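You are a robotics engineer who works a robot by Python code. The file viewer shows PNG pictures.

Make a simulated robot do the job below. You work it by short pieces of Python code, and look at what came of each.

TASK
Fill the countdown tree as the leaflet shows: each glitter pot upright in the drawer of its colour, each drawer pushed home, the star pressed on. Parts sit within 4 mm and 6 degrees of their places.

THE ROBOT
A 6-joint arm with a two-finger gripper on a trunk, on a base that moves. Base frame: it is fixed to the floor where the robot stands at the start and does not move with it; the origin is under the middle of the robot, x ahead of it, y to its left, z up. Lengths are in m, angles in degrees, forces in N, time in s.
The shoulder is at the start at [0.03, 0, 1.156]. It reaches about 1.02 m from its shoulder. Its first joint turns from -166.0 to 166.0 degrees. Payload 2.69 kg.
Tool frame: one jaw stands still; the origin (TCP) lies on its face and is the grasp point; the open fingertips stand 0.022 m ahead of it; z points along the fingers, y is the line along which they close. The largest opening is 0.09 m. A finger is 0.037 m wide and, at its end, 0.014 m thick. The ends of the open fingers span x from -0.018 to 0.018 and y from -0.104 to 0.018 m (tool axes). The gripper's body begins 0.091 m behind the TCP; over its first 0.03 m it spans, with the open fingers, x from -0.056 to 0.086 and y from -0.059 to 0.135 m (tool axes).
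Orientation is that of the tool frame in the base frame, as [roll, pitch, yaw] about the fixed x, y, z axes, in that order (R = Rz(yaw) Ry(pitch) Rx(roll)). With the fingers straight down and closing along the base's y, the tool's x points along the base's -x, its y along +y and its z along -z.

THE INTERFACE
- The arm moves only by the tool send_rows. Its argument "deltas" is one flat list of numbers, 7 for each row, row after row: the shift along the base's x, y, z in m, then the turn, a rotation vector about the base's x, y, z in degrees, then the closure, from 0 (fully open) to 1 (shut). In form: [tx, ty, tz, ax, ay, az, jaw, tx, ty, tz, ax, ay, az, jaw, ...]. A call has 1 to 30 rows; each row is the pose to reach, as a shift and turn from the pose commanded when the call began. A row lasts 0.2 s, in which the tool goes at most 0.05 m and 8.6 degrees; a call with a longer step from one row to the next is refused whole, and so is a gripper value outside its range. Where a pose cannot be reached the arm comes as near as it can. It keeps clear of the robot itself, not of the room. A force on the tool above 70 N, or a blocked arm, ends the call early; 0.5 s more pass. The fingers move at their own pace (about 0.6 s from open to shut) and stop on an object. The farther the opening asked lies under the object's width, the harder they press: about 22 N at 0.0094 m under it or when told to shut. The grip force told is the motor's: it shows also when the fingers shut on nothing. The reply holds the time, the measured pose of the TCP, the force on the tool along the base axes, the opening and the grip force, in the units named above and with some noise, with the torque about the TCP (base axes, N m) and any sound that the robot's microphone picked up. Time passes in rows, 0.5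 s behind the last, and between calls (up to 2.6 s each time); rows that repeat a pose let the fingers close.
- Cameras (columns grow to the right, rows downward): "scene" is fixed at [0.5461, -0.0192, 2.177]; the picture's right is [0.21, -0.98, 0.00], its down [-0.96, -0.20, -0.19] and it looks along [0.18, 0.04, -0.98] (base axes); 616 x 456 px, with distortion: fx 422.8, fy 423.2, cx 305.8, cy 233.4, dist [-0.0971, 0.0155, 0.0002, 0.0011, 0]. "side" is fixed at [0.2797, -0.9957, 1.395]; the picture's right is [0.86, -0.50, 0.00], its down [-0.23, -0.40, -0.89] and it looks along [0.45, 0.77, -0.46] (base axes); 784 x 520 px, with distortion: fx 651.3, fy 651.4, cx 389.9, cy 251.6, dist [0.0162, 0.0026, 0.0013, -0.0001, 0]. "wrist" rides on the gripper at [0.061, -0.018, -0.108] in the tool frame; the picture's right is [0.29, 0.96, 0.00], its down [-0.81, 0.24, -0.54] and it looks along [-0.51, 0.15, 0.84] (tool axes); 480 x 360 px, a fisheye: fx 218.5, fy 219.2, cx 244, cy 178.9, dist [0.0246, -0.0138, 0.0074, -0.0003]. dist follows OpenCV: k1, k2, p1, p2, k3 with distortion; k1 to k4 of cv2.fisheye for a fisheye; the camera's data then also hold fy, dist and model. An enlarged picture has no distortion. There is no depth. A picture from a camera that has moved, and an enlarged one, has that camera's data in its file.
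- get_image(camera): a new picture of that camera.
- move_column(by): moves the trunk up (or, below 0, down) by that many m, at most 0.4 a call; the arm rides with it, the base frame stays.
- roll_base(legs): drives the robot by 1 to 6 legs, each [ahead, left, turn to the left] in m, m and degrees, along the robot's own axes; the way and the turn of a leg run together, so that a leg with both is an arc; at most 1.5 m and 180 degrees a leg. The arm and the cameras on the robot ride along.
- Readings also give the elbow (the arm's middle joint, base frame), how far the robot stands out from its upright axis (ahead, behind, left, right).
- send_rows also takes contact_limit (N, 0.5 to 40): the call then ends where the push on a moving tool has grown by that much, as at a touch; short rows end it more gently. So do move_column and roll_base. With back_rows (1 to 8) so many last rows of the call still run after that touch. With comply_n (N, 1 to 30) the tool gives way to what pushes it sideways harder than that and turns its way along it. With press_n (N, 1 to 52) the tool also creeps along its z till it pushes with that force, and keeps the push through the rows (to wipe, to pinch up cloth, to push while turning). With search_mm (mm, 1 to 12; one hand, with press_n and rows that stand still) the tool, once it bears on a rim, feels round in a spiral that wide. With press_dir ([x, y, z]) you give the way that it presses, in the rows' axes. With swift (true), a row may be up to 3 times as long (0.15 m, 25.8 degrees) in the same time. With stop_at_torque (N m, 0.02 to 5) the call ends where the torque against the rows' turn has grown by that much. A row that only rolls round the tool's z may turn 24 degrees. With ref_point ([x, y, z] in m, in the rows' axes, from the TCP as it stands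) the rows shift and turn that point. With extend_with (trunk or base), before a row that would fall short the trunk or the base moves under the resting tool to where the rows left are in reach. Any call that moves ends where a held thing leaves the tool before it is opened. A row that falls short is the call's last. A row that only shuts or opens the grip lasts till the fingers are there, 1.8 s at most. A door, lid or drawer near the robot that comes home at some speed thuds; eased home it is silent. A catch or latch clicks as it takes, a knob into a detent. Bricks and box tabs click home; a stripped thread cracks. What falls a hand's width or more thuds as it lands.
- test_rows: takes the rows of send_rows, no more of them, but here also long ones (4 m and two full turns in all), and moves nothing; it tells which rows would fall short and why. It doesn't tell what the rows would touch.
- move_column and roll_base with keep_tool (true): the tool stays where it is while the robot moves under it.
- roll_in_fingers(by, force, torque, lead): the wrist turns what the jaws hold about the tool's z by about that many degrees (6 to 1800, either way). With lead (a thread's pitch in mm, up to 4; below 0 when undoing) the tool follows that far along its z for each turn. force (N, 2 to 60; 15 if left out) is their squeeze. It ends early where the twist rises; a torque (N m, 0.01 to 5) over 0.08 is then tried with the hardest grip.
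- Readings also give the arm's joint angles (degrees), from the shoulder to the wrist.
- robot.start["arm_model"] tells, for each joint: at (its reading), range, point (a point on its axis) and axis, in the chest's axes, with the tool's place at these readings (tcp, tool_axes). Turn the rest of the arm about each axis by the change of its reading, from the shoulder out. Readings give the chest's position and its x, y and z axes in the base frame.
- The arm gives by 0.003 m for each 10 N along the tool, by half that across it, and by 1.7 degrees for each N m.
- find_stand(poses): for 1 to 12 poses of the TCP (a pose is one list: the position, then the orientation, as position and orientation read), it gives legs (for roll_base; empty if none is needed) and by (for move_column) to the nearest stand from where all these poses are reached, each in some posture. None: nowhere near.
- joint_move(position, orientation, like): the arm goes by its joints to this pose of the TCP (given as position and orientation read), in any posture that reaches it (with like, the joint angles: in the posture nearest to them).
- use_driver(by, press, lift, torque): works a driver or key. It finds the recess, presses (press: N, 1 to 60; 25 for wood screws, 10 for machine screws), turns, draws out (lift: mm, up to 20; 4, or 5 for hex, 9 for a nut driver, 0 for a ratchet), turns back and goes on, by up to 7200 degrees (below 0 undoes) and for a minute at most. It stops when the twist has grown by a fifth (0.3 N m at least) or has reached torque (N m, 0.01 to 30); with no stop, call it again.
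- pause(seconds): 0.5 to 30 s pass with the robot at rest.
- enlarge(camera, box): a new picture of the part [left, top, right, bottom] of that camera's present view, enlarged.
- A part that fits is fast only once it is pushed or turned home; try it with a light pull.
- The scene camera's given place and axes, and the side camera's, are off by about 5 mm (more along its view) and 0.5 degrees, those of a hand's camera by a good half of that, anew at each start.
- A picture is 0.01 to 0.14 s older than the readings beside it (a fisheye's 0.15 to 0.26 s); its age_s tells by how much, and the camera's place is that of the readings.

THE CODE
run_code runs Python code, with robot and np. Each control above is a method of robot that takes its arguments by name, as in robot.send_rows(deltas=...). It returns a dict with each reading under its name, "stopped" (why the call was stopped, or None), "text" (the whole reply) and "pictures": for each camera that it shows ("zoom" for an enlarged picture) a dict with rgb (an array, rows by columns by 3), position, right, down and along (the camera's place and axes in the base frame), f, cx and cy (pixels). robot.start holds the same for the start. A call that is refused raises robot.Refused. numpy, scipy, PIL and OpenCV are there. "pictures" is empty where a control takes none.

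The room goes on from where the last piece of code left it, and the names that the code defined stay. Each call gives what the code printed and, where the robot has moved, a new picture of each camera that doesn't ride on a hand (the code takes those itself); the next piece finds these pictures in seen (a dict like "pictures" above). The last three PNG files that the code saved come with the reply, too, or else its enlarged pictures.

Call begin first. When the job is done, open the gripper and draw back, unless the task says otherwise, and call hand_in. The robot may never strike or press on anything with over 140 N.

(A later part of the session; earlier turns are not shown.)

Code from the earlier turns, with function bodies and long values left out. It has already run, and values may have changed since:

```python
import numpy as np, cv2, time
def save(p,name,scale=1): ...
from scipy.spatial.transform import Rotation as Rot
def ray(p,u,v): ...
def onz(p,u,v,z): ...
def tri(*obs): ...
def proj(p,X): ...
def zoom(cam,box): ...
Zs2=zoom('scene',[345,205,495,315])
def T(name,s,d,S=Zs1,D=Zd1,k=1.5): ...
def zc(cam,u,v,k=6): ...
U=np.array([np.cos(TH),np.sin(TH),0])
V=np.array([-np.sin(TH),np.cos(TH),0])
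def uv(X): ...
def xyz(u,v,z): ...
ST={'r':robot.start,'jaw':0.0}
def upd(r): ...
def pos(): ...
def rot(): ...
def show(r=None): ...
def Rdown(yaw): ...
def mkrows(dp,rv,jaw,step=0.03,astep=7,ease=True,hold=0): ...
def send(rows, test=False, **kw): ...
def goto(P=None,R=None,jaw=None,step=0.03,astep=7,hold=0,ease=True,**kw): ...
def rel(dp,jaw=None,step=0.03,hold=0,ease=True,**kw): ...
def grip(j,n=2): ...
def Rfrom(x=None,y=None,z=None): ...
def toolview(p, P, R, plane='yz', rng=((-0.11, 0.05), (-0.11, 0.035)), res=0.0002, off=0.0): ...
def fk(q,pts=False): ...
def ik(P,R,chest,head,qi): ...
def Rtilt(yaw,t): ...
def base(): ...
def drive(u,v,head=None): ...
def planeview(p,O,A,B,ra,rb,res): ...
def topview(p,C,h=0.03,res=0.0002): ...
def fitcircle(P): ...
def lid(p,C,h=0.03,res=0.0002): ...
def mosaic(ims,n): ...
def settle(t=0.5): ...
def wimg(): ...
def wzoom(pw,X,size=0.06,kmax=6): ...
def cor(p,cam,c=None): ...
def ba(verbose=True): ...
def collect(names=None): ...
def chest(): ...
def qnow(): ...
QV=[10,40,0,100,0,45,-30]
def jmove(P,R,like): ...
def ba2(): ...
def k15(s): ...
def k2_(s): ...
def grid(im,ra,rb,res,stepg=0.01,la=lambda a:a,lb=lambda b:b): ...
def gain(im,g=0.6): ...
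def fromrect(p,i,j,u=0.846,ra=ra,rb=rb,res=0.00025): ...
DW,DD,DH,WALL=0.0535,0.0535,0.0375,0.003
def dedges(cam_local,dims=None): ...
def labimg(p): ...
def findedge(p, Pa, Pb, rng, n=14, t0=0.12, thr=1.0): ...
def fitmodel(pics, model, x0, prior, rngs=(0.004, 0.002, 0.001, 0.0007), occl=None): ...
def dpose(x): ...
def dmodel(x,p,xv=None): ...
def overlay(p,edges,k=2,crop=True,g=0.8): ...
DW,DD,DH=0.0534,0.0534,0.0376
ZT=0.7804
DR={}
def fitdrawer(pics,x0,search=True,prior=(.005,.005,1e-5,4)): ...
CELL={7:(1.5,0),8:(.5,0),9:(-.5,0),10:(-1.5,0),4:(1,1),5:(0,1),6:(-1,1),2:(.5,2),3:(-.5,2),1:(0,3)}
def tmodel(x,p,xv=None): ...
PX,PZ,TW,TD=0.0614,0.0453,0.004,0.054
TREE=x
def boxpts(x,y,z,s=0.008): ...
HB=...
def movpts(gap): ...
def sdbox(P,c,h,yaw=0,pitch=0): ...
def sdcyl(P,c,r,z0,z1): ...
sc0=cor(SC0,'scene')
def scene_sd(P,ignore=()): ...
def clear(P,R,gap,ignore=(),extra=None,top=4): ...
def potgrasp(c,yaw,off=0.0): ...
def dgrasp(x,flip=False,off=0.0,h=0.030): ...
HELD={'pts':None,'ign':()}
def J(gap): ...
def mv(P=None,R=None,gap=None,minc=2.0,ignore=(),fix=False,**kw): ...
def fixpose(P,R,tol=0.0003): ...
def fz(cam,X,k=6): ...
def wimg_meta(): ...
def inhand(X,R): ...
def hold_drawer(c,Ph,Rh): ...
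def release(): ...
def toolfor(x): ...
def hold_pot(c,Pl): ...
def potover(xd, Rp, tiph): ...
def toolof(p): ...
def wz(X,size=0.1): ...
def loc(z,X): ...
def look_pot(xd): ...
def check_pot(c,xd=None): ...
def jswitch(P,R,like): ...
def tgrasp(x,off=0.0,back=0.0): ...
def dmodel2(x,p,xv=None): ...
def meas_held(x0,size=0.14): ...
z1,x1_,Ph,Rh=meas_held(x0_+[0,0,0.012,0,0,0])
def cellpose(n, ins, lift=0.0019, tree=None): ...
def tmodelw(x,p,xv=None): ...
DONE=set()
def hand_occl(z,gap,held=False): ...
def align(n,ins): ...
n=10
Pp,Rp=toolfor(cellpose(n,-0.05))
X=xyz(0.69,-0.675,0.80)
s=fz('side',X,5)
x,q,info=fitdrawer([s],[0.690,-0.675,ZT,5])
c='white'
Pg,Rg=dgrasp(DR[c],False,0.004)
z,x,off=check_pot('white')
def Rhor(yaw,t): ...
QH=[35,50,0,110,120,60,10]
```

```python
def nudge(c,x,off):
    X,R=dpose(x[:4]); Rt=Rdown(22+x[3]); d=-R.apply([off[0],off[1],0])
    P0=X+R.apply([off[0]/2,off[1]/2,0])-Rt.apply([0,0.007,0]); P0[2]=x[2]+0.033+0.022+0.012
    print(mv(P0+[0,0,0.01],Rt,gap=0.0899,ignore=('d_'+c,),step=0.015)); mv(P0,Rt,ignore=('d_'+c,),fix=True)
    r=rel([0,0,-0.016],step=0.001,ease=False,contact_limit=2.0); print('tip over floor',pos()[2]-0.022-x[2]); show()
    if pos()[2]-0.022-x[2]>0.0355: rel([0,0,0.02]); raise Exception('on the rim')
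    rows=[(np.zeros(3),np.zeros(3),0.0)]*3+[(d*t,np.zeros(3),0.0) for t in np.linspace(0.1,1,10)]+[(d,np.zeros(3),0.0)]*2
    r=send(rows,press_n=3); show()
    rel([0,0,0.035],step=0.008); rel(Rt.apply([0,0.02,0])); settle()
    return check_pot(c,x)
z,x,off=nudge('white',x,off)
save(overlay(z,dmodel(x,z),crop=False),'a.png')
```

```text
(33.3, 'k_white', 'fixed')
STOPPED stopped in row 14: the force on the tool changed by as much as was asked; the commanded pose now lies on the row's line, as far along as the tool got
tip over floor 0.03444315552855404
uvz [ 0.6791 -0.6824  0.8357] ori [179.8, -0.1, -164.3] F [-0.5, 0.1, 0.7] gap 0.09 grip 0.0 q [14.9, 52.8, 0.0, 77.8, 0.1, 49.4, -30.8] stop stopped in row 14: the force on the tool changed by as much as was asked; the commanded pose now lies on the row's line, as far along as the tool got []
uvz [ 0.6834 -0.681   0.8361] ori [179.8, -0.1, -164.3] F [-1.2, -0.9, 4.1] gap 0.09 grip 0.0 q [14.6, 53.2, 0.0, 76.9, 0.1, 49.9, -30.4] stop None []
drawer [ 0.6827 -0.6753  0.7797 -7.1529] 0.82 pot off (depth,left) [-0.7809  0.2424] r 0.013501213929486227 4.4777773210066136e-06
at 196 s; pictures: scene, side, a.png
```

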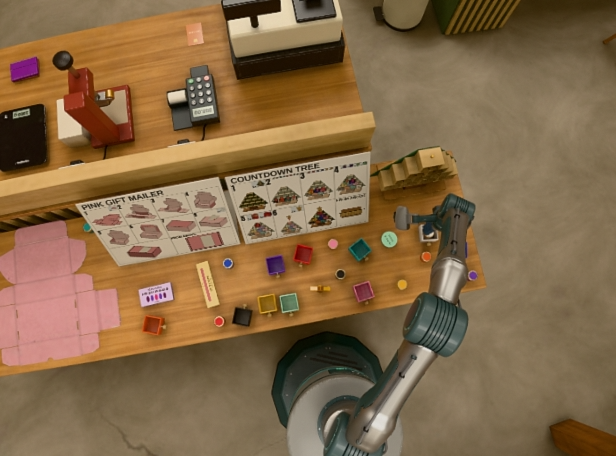

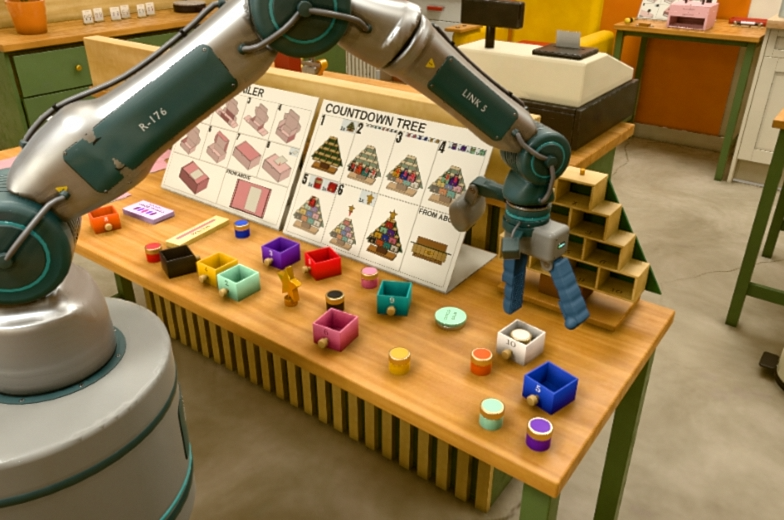

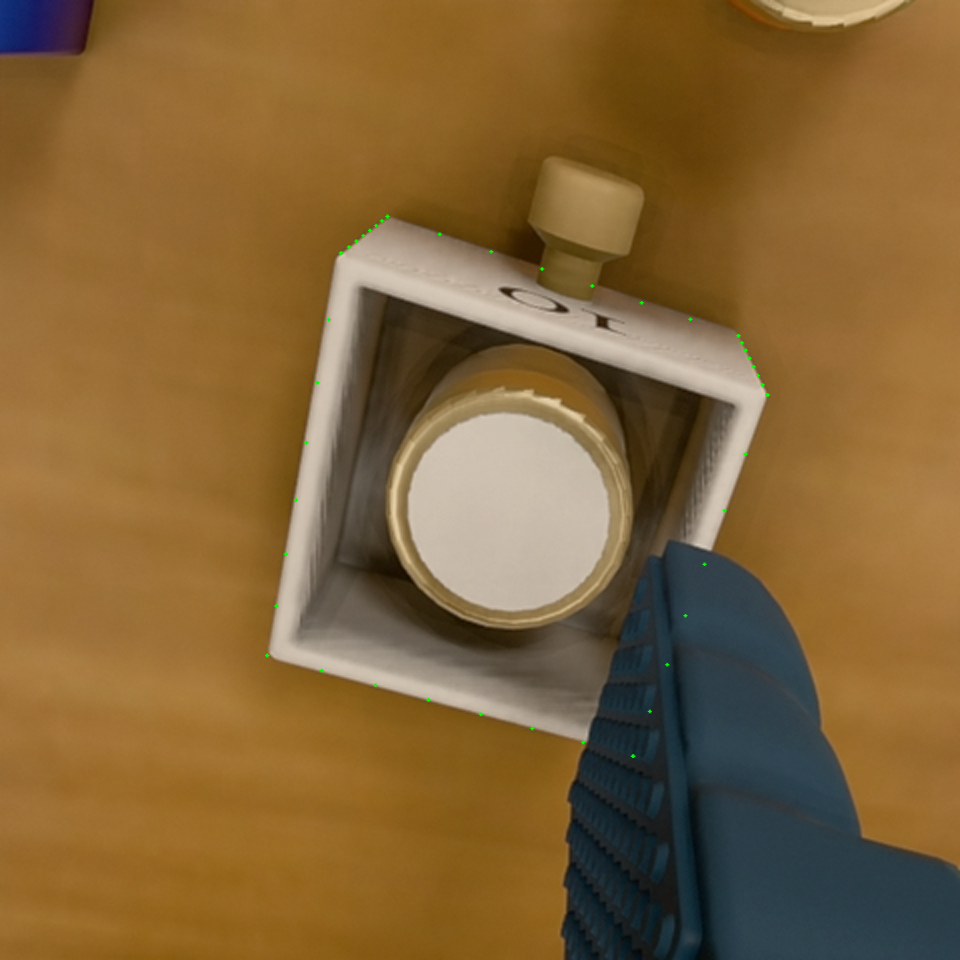

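```python
def hover_drawer(c,flip,gap=0.066,h=0.05):
    Pg,Rg=dgrasp(DR[c],flip,0.004); w=mv(Pg+[0,0,h],Rg,gap=gap,fix=True,minc=5); settle()
    z=wz(xyz(*DR[c][:3])+[0,0,0.02],0.13)
    x,q,info=fitmodel([z],dmodel,DR[c],[.003,.003,.001,1.5],occl=hand_occl(z,gap)); print('hover',w,'seen',x,x-DR[c],round(q,2),sum(i[2] for i in info))
    if np.abs((x-DR[c])[:2]).max()>0.005 or q<0.55: save(overlay(z,dmodel(x,z),crop=False),'a.png'); raise Exception('check fit')
    return x,z
def pick_drawer(c,x,flip):
    ig=('d_'+c,'k_'+c)
    mv(*dgrasp(x,flip,0.004),ignore=ig,step=0.012,contact_limit=5)
    mv(*dgrasp(x,flip,0.0008),ignore=ig,step=0.01)
    grip(J(0.057)); grip(J(0.046),3); settle()
    if not 0.051<ST['r']['finger_gap']<0.056: show(); raise Exception('bad grip')
    z=wz(xyz(*x[:3])+[0,0,0.02],0.13)
    x2,q,info=fitmodel([z],dmodel,x,[.003,.003,.0005,1],occl=hand_occl(z,0.054)); X,R=dpose(x2)
    Ph=loc(z,X); Ph[2]=pos()[2]-x2[2]; Rh=z['tool'][1].inv()*R; print('grip',ST['r']['finger_gap'],ST['r']['grasp_force'],'in hand',Ph*1000,Rh.as_euler('xyz',degrees=True),round(q,2))
    hold_drawer(c,Ph,Rh); rel([0,0,0.015],step=0.005)
def set_drawer(c,x):
    Pp,Rp=toolfor(x)
    print(mv(Pp+[0,0,0.007],Rp,fix=True,step=0.012))
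    r=rel([0,0,-0.011],step=0.001,ease=False,contact_limit=2.5); print('set down at',(pos()-Pp)*1000)
    if abs((pos()-Pp)[2])>0.003: raise Exception('odd height')
    grip(J(0.064)); DR[c]=np.array(x,float); release()
    rel(rot().apply([0,0.003,0]),step=0.01); rel([0,0,0.05],step=0.015)
STG=np.array([0.515,-0.634,ZT,0.5]); c='white'; DR[c]=np.r_[x[:2],ZT,x[3]]
x,z=hover_drawer(c,False); pick_drawer(c,x,False)
print(mv(pos()+[0,0,0.035],step=0.012))
Pp,Rp=toolfor(STG); print(mv(Pp+[0,0,0.05],Rp,step=0.015,minc=8))
set_drawer(c,STG); settle()
z,x,off=check_pot(c); save(overlay(z,dmodel(x,z),crop=False),'a.png')
x,q,info=fitdrawer([fz('side',xyz(*STG[:3])+[0,0,0.02])],STG); print(x,q); DR[c]=x
```

```text
hover (20.8, 'd_white', 'fixed') seen [ 0.6825 -0.6753  0.7802 -6.151 ] [-0.0002  0.     -0.0002  1.0019] 0.95 82
grip 0.0541 17.4 in hand [  1.2101 -25.7333  29.9379] [-179.8079   -0.2145  179.8758] 0.91
(24.2, 'p_orange', 'held')
(20.2, 'p_orange', 'held')
(7.0, 'table', 'held')
STOPPED stopped in row 9: the force on the tool changed by as much as was asked; the commanded pose now lies on the row's line, as far along as the tool got
set down at [ 1.0189  0.306  -0.956 ]
drawer [ 0.5168 -0.635   0.7803  0.5291] 0.94 pot off (depth,left) [-0.6847 -0.2744] r 0.013415597216689324 8.838190621462701e-05
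[ 0.5152 -0.6354  0.7804  0.3423] 0.987012987012987
at 220 s; pictures: scene, side, a.png
```

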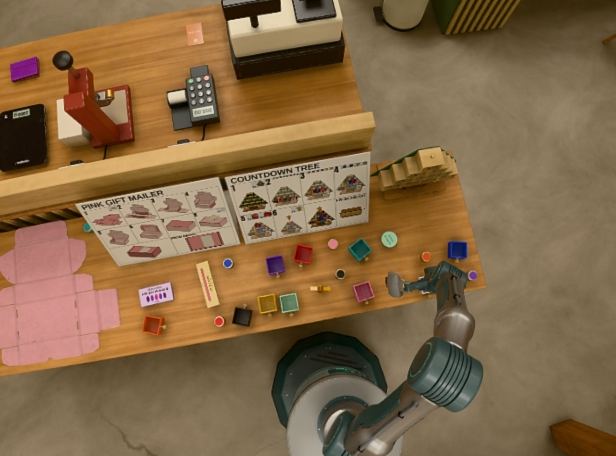

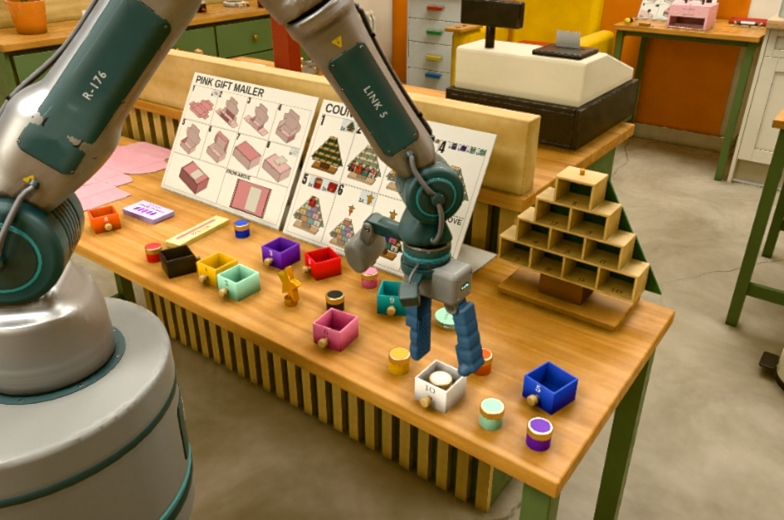

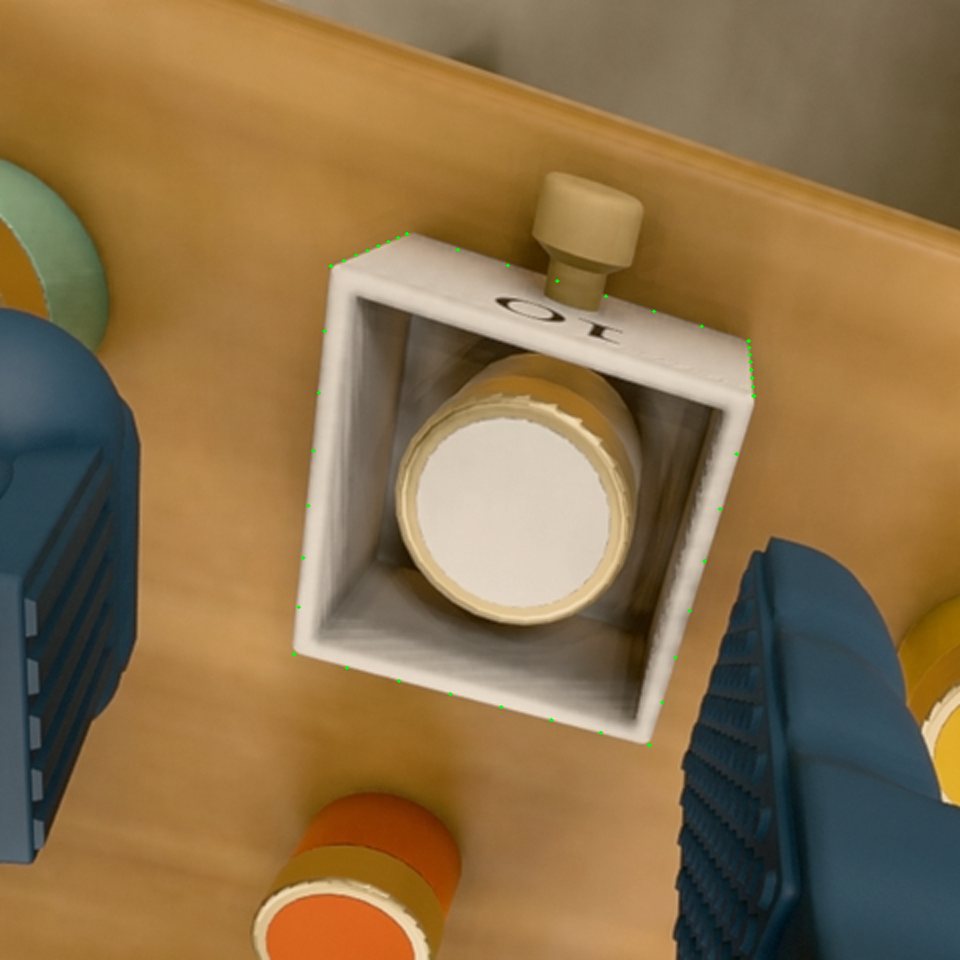

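```python
TH_=88.0
def hgrasp(x,off=0.0,back=0.0,up=0.0):
    X,R=dpose(x[:4]); Rt=Rhor(22+x[3],TH_)
    return X+R.apply([-DD/2+0.002-back,-DW/2-off,0.028+up]),Rt
print(mv(xyz(0.50,-0.66,1.02),step=0.03))
print(jswitch(xyz(0.50,-0.66,1.02),Rhor(22.5,TH_),QH)); show()
print(mv(xyz(0.47,-0.665,0.90),Rhor(22.5,TH_),gap=0.066)); show(); settle()
s=fz('side',pos()-0.12*U,1.5); save(s,'a.png',1.5)
save(toolview(s,pos(),rot(),'xz',((-0.12,0.12),(-0.34,0.04)),res=0.0005,off=0.0),'b.png',1.4)
save(fz('scene',pos()-0.1*U,3),'c.png',1.5)
```

```text
(29.8, 'd_white', 'fixed')
(106.3, 'd_white', 'moving')
uvz [ 0.5003 -0.661   1.0201] ori [176.8, -87.6, 25.7] F [-0.1, 0.9, -0.1] gap 0.064 grip 0.0 q [51.7, 35.0, 0.0, 131.7, 105.0, 84.3, 12.6] stop None []
(60.7, 'd_white', 'moving')
uvz [ 0.4689 -0.6625  0.8998] ori [-176.2, -88.3, 18.7] F [0.1, -0.4, 0.4] gap 0.0665 grip 0.0 q [56.2, 54.0, 0.0, 127.0, 101.4, 88.6, -1.0] stop None []
at 228 s; pictures: scene, side, a.png, b.png, c.png
```

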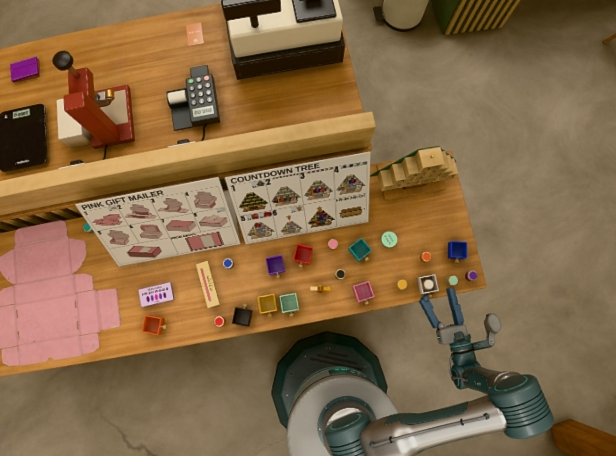

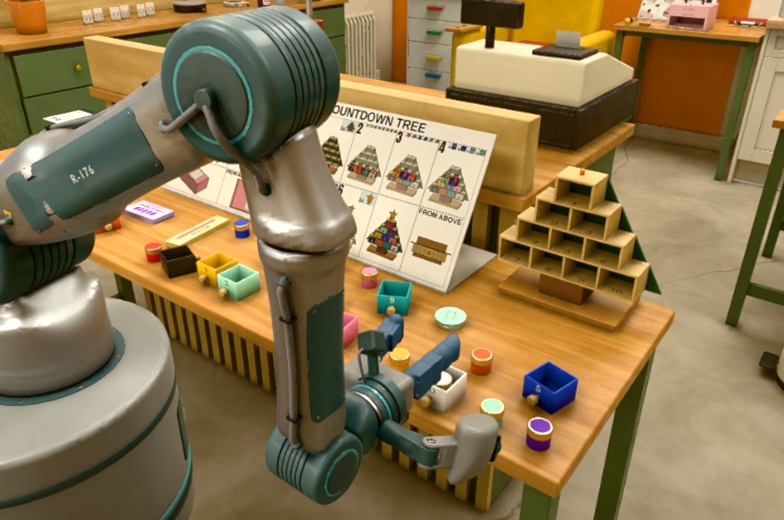

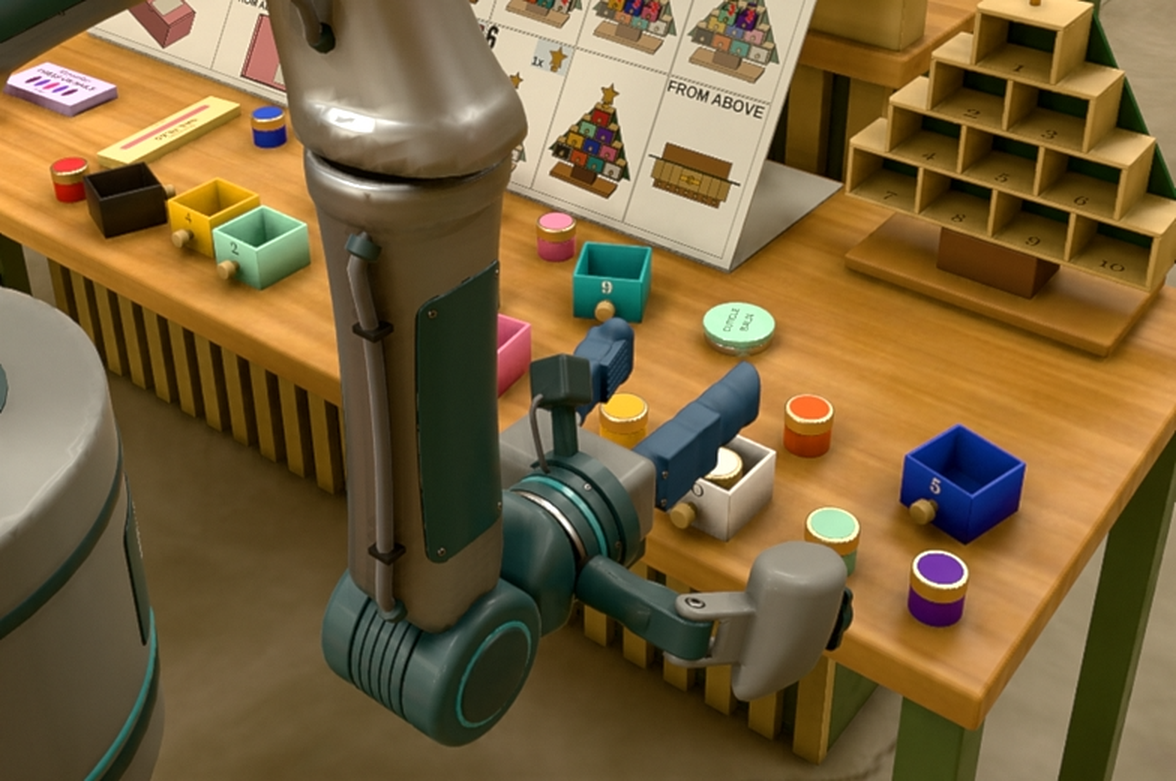

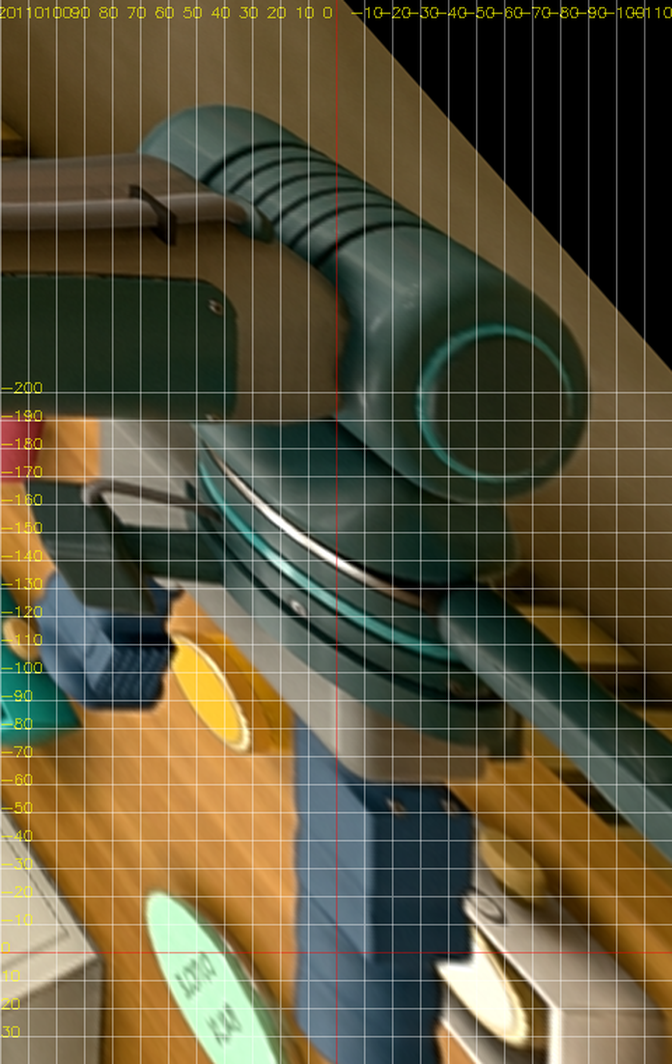

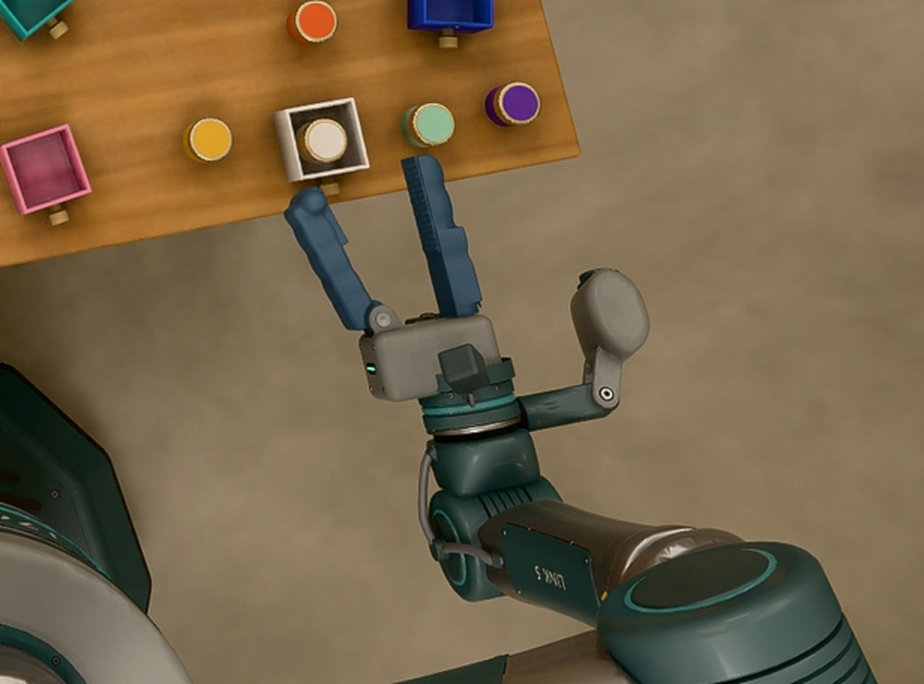

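```python
g=np.random.default_rng(0).normal(size=(400,3)); HB['wristball']=g/np.linalg.norm(g,axis=1)[:,None]*0.06+[0,0,-0.238]
HB['wrist']=boxpts((-.043,.043),(-.043,.043),(-.21,-.12),.012); HB['handle']=boxpts((-.056,.035),(.08,.135),(-.17,-.075))
def dmodel3(x,p,xv=None):
    # silhouette plus the inner rim edges that hide the inside
    E=dmodel(x,p,xv); P_,R_=dpose(x); a=DD/2-WALL+0.0003
    E.append((P_+R_.apply([-a,-0.023,DH]),P_+R_.apply([-a,0.023,DH]),'rimF')); return E
def meas_held(x0,size=0.13):
    z=wz(xyz(*x0[:3])+[0,0,0.02],size); x0=list(x0[:4])+(list(x0[4:6]) if len(x0)>4 else [0,0])
    x,q,info=fitmodel([z],dmodel3,x0,[.002,.002,.002,0.7,2,0.7],rngs=(0.003,0.0015,0.001,0.0007),occl=hand_occl(z,ST['r']['finger_gap']))
    X,R=dpose(x); Ph=loc(z,X); Rh=z['tool'][1].inv()*R
    print('held',x,round(q,2),sum(i[2] for i in info),'gap',ST['r']['finger_gap'],'in hand',np.round(Ph*1000,2),np.round((Rhor(0,TH_)*Rh).as_euler('xyz',degrees=True),2)); return z,x,Ph,Rh
c='white'; xd=DR[c]
print(mv(*hgrasp(xd,0.004,0.045,0.03)))
print(mv(*hgrasp(xd,0.004,0.035),fix=True,step=0.012)); settle(); show()
z=wz(xyz(*xd[:3])+[0,0,0.02],0.13)
x,q,info=fitmodel([z],dmodel3,xd,[.003,.003,.002,0.5],occl=hand_occl(z,0.066)); print(x,x-xd,q,info)
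save(overlay(z,dmodel3(x,z),crop=False),'a.png')
xg=x.copy(); xg[3]=xd[3]
print(mv(*hgrasp(xg,0.004),ignore=('d_white',),step=0.01,contact_limit=4,minc=1))
mv(*hgrasp(xg,0.0005),ignore=('d_white',),step=0.01,fix=True,minc=1); show()
grip(J(0.057)); grip(J(0.043),3); show(); settle()
z0,x0_,Ph0,Rh0=meas_held(xg)
rel([0,0,0.004],step=0.002); settle()
def heldpose():
    X=pos()+rot().apply(Ph); R=rot()*Rh; e=(Rot.from_euler('z',-22,degrees=True)*R).as_euler('ZYX',degrees=True); return np.r_[uv(X),e]
Ph,Rh=Ph0,Rh0
z1,x1_,Ph,Rh=meas_held(heldpose())
for k in range(3):
    rows=[]
    for i in range(6): rows+=[(np.array([0,0,0.006]),np.zeros(3),ST['jaw']),(0.004*V*(-1)**i,np.zeros(3),ST['jaw']),(0.005*U*(-1)**i+[0,0,0.003],np.zeros(3),ST['jaw']),(np.zeros(3),np.zeros(3),ST['jaw'])]
    send(rows); settle(2.0); z1,x1_,Ph,Rh=meas_held(heldpose())
save(np.hstack([overlay(z0,dmodel3(x0_,z0),crop=False),overlay(z1,dmodel3(x1_,z1),crop=False)]),'b.png',0.8)
save(fz('side',pos(),5),'c.png')
```

```text
(22.1, 'd_white', 'fixed')
(5.5, 'table', 'moving')
uvz [ 0.4541 -0.6668  0.8073] ori [175.5, -88.3, 26.7] F [0.1, -1.2, -0.7] gap 0.0665 grip 0.1 q [58.3, 67.8, 0.0, 119.3, 99.8, 89.5, -7.3] stop None []
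[ 0.5139 -0.6357  0.7806 -0.0173] [-0.0012 -0.0003  0.0002 -0.3596] 0.8969072164948454 [(0, 'x-y-', 14, 0.11), (0, 'x-y+', 14, -0.0), (0, 'x-z-', 13, 0.2), (0, 'x+z+', 14, -0.29), (0, 'y-z+', 14, 0.0), (0, 'y+z+', 14, -0.05), (0, 'rimF', 14, 0.04)]
(5.0, 'table', 'moving')
uvz [ 0.4891 -0.6636  0.8095] ori [170.9, -88.0, 31.2] F [0.1, 0.4, 0.9] gap 0.0665 grip 0.0 q [53.3, 67.5, 0.0, 119.0, 104.7, 89.7, -6.7] stop None []
uvz [ 0.4892 -0.6637  0.8093] ori [174.9, -87.9, 27.3] F [0.2, -0.7, 0.5] gap 0.0531 grip 20.9 q [53.3, 67.5, 0.0, 118.9, 104.7, 89.6, -6.6] stop None []
held [ 0.5152 -0.6359  0.7801  0.3881 -0.2589 -0.1515] 0.95 62 gap 0.0531 in hand [-26.87 -25.89  27.49] [ 0.11 -0.35  0.09]
held [ 0.5152 -0.6352  0.7831 -0.0653 -0.32   -0.1275] 0.93 61 gap 0.0531 in hand [-27.03 -25.98  28.07] [ 0.07 -0.44 -0.27]
held [ 0.517  -0.6358  0.7836 -0.08   -0.2807 -0.2406] 0.93 61 gap 0.0531 in hand [-27.03 -25.94  28.1 ] [ 0.02 -0.43 -0.31]
held [ 0.5144 -0.6383  0.7838 -0.0749 -0.2864 -0.1611] 0.93 61 gap 0.0531 in hand [-27.02 -25.92  28.12] [-0.   -0.44 -0.3 ]
held [ 0.5157 -0.6374  0.7839 -0.0579 -0.3891 -0.0859] 0.93 61 gap 0.0531 in hand [-27.05 -25.94  28.19] [ 0.01 -0.46 -0.33]
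at 261 s; pictures: scene, side, a.png, b.png, c.png
```

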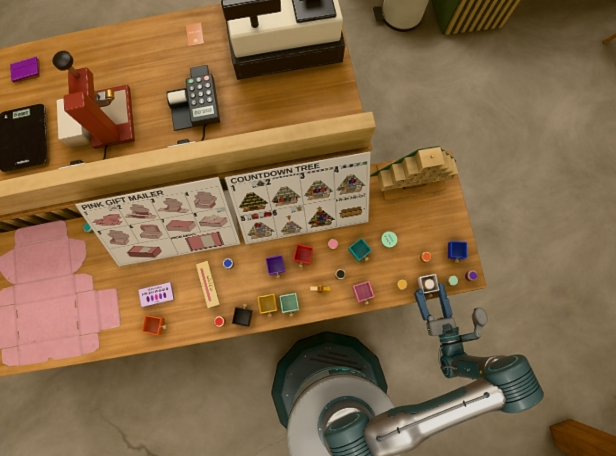

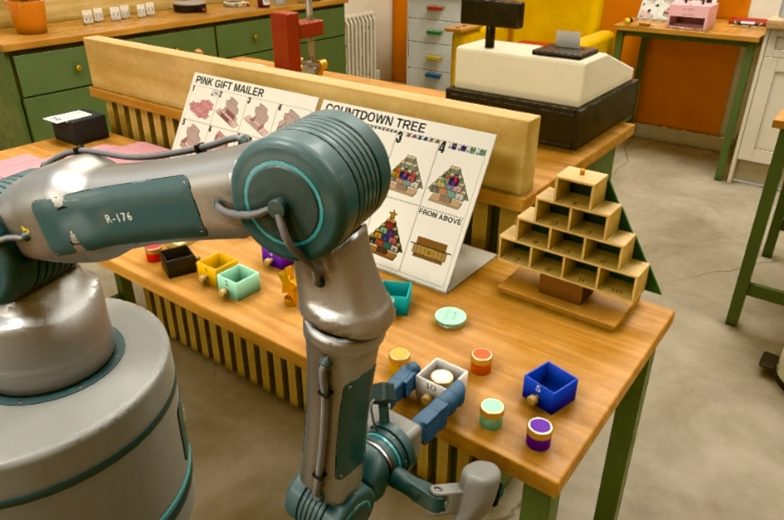

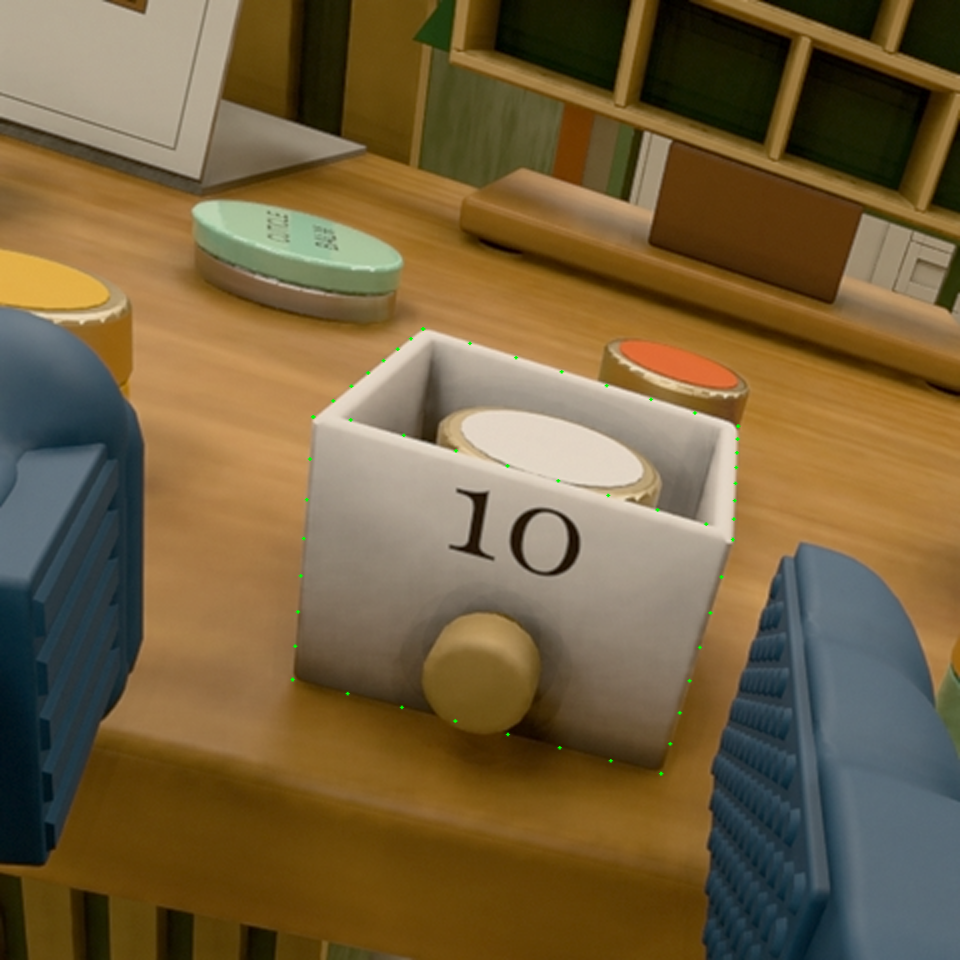

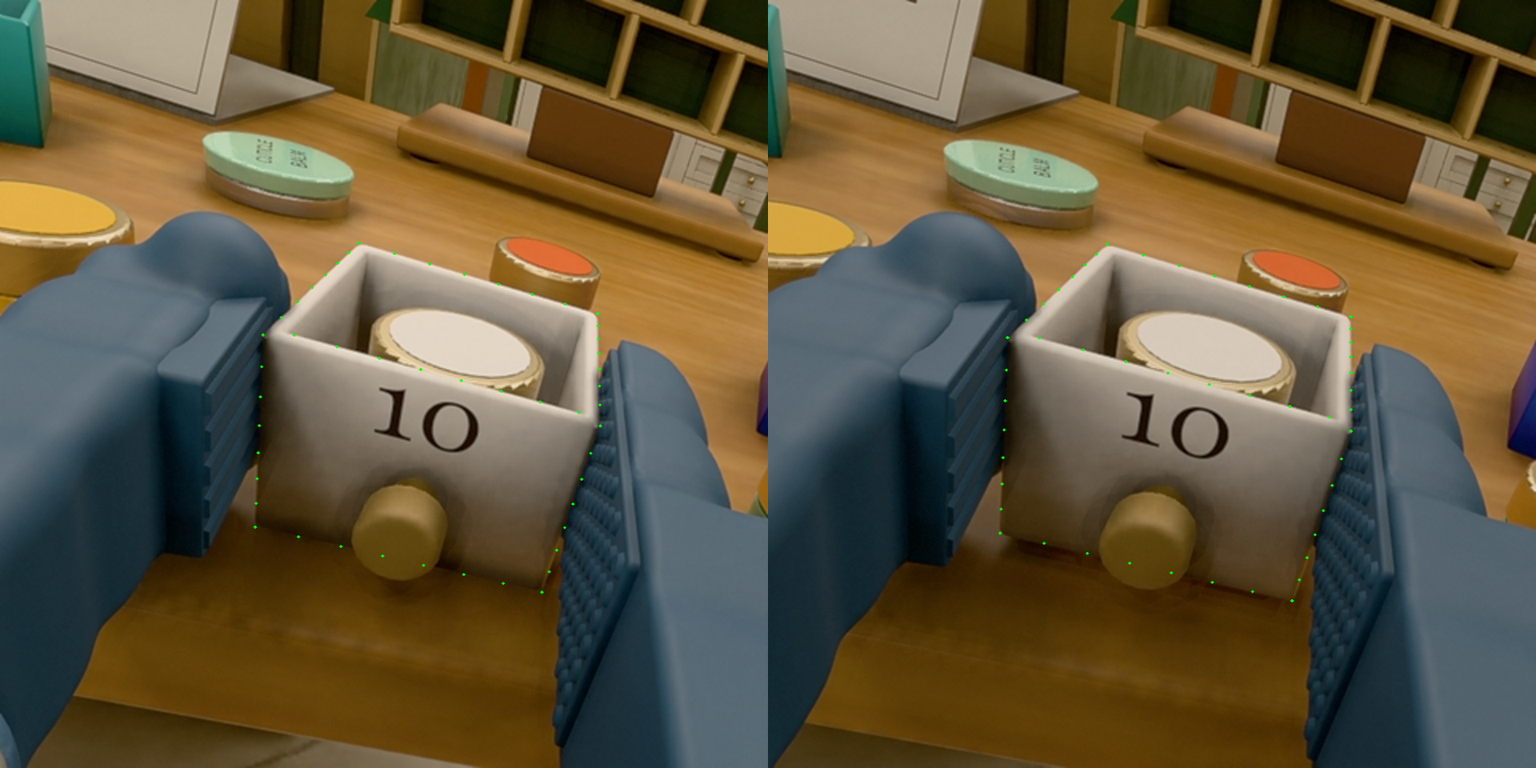

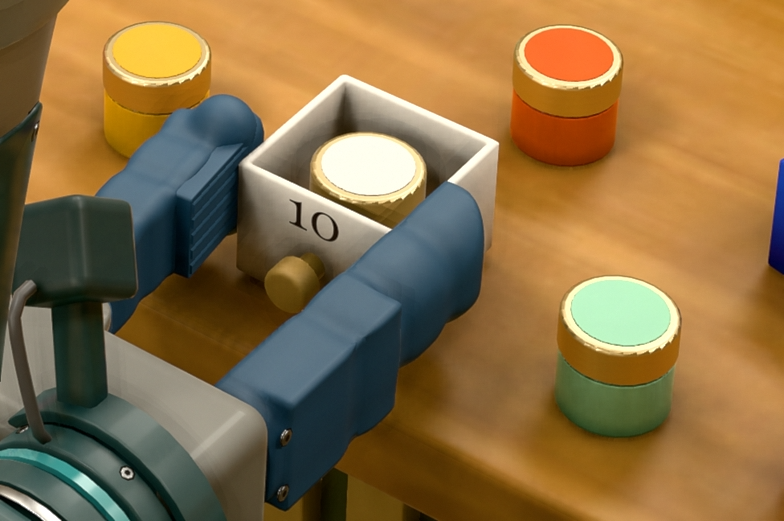

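```python
r=rel([0,0,-0.007],step=0.001,ease=False,contact_limit=2.0); show()
grip(J(0.064)); rel(rot().apply([0,0.003,0]),step=0.01); rel(-0.04*U,step=0.012)
print(mv(xyz(0.46,-0.665,0.92))); print(mv(xyz(0.50,-0.66,1.02)))
print(jswitch(xyz(0.52,-0.68,1.02),Rdown(10),QV)); show()
x,q,info=fitdrawer([fz('side',xyz(*STG[:3])+[0,0,0.02])],DR['white']); print(x,q); DR['white']=x
c='blue'
for f in (False,True): print(clear(*dgrasp(DR[c],f,0.004),0.066,('d_blue',)))
x,z=hover_drawer(c,False); pick_drawer(c,x,False)
print(mv(pos()+[0,0,0.085],step=0.02))
save(fz('side',pos(),4),'a.png')
```

```text
STOPPED stopped in row 6: the force on the tool changed by as much as was asked; the commanded pose now lies on the row's line, as far along as the tool got
uvz [ 0.4896 -0.6632  0.8096] ori [176.7, -88.0, 25.4] F [0.3, 1.4, 2.4] gap 0.0531 grip 21.4 q [53.2, 67.6, 0.0, 118.8, 104.8, 89.8, -6.4] stop stopped in row 6: the force on the tool changed by as much as was asked; the commanded pose now lies on the row's line, as far along as the tool got []
(15.9, 'd_white', 'fixed')
(95.4, 'd_white', 'moving')
(102.4, 'd_white', 'moving')
uvz [ 0.5208 -0.6799  1.0209] ori [179.9, -0.2, -169.8] F [0.3, -0.1, 1.1] gap 0.0641 grip 0.1 q [24.8, 24.0, 0.0, 98.9, 0.0, 57.2, -35.0] stop None []
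[ 0.5162 -0.6357  0.7804  0.3154] 1.0
[(8.0, 'table', 'fixed'), (25.3, 'k_blue', 'fixed'), (41.0, 'p_orange', 'fixed'), (44.8, 'p_purple', 'moving')]
[(8.0, 'table', 'fixed'), (25.3, 'k_blue', 'fixed'), (33.4, 'p_orange', 'moving'), (49.8, 'p_purple', 'fixed')]
hover (20.8, 'd_blue', 'fixed') seen [  0.6081  -0.7595   0.7808 -12.9171] [-0.0001  0.0008  0.0004  0.3918] 0.88 82
grip 0.0541 17.3 in hand [  0.592  -25.7933  32.7637] [-179.8534    0.1676  179.8727] 0.94
(25.9, 'table', 'held')
at 286 s; pictures: scene, side, a.png
```

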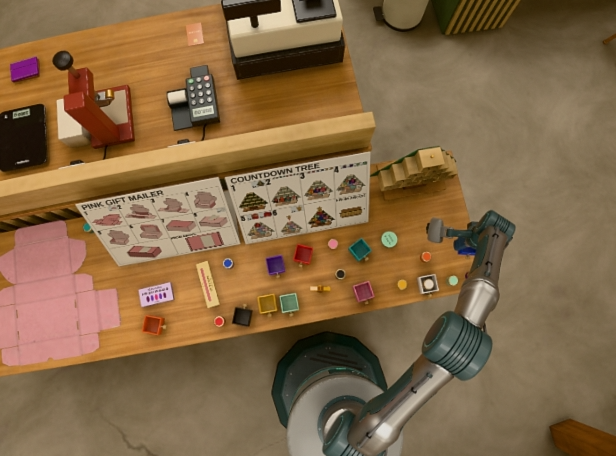

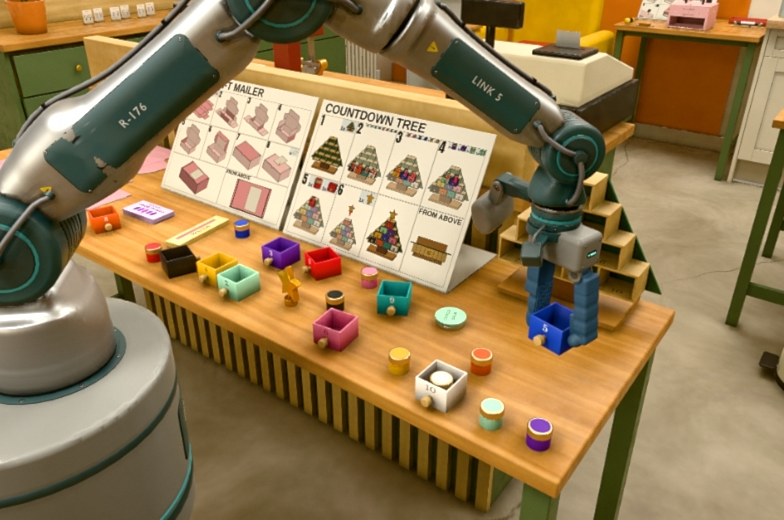

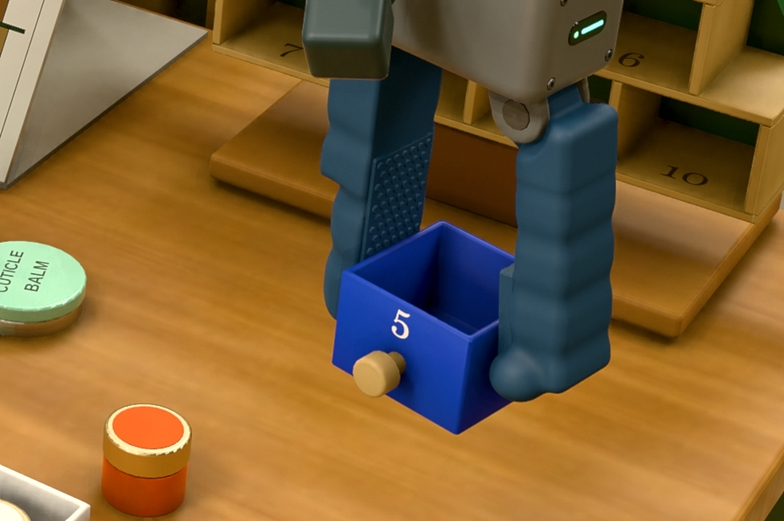

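```python
def goto(P=None,R=None,jaw=None,step=0.03,astep=7,hold=2,ease=True,**kw):
    dp=np.zeros(3) if P is None else np.asarray(P,float)-pos()
    rv=np.zeros(3) if R is None else (R*rot().inv()).as_rotvec(degrees=True)
    return send(mkrows(dp,rv,ST['jaw'] if jaw is None else jaw,step,astep,ease,max(hold,2)),**kw)
def rel(dp,jaw=None,step=0.03,hold=2,ease=True,**kw):
    r=send(mkrows(np.asarray(dp,float),np.zeros(3),ST['jaw'] if jaw is None else jaw,step,7,ease,hold),**kw)
    if r['stopped'] and 'left the tool' in r['stopped']: raise Exception(r['stopped'])
    return r
_send=send
def send(rows,**kw):
    import io,contextlib
    with contextlib.redirect_stdout(io.StringIO()): r=_send(rows,**kw)
    ex=[l for l in r['text'].split('\n') if ':' not in l or l.startswith('sound')]
    if r['stopped'] and 'as much as was asked' not in r['stopped']: print('STOPPED',r['stopped'])
    known=('clock','position','orientation','force','mean force','moment','finger_gap','grasp_force','joint angles','elbow','joints allow','trunk travel','robot x','stands out','chest','stopped in row')
    for l in r['text'].split('\n'):
        if not l.startswith(known): print('NOTE:',l)
    return r
PARK=np.array([0.525,0.15,ZT,0.5]); Pp,Rp=toolfor(PARK)
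print(mv(xyz(0.58,-0.25,0.915),Rp,minc=15)); print(mv(np.r_[Pp[:2],0.915],Rp,minc=15))
set_drawer('blue',PARK); show()
x,q,info=fitdrawer([wz(xyz(*PARK[:3])+[0,0,0.02],0.13)],PARK,False); print(x,q); DR['blue']=x
def to_level():
    print(mv(np.r_[pos()[:2],max(pos()[2],0.93)],gap=0.066)); 
    if uv(pos())[1]>-0.35: print(mv(xyz(0.58,-0.3,0.97),Rdown(22)))
    print(mv(xyz(0.50,-0.66,1.02),Rdown(22)))
    print(jswitch(xyz(0.50,-0.66,1.02),Rhor(22.5,TH_),QH))
def level_pick(c):
    xd=DR[c]; ig=('d_'+c,'k_'+c)
    mv(*hgrasp(xd,0.004,0.045,0.05),gap=0.066,minc=10)
    mv(*hgrasp(xd,0.004,0.035),fix=True,step=0.015)
    z=wz(xyz(*xd[:3])+[0,0,0.02],0.13)
    x,q,info=fitmodel([z],dmodel3,xd,[.003,.003,.002,0.5],occl=hand_occl(z,0.066)); print('seen',x-xd,round(q,2),sum(i[2] for i in info))
    if np.abs((x-xd)[:3]).max()>0.004 or q<0.6: save(overlay(z,dmodel3(x,z),crop=False),'a.png'); raise Exception('check fit')
    xg=x.copy(); xg[3]=xd[3]
    mv(*hgrasp(xg,0.004),ignore=ig,step=0.01,contact_limit=4,minc=1)
    mv(*hgrasp(xg,0.0005),ignore=ig,step=0.01,fix=True,minc=1)
    grip(J(0.057)); grip(J(0.043),3)
    rel([0,0,0.004],step=0.002); settle(1.5)
    z1,x1,Ph,Rh=meas_held(xg+[0,0,0.004,0]); hold_drawer(c,Ph,Rh)
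    if not 0.052<ST['r']['finger_gap']<0.0545 or abs(x1[4])>1.5: raise Exception('check grip')
    return z1,x1
to_level(); z1,x1=level_pick('white'); save(overlay(z1,dmodel3(x1,z1),crop=False),'a.png')
```

```text
(30.9, 'star', 'held')
(30.2, 'star', 'held')
(7.0, 'table', 'held')
set down at [ 0.7332  0.1628 -2.2956]
uvz [0.5267 0.1792 0.8617] ori [180.0, 0.0, -157.8] F [-1.0, -0.5, -0.2] gap 0.0635 grip 0.1 q [-73.2, 43.3, 0.0, 92.9, 0.1, 43.6, 50.9] stop None []
[0.5271 0.1505 0.7804 0.927 ] 0.6341463414634146
(35.4, 'd_blue', 'fixed')
(89.6, 'd_blue', 'fixed')
(99.4, 'star', 'fixed')
(107.1, 'd_white', 'moving')
seen [-0.0018 -0.001  -0.0015 -0.3363] 0.94 97
held [ 0.517  -0.6381  0.7841  0.3897 -0.2029  0.1075] 0.94 62 gap 0.0532 in hand [-25.9  -25.95  29.09] [-0.02 -0.39 -0.43]
at 336 s; pictures: scene, side, a.png
```

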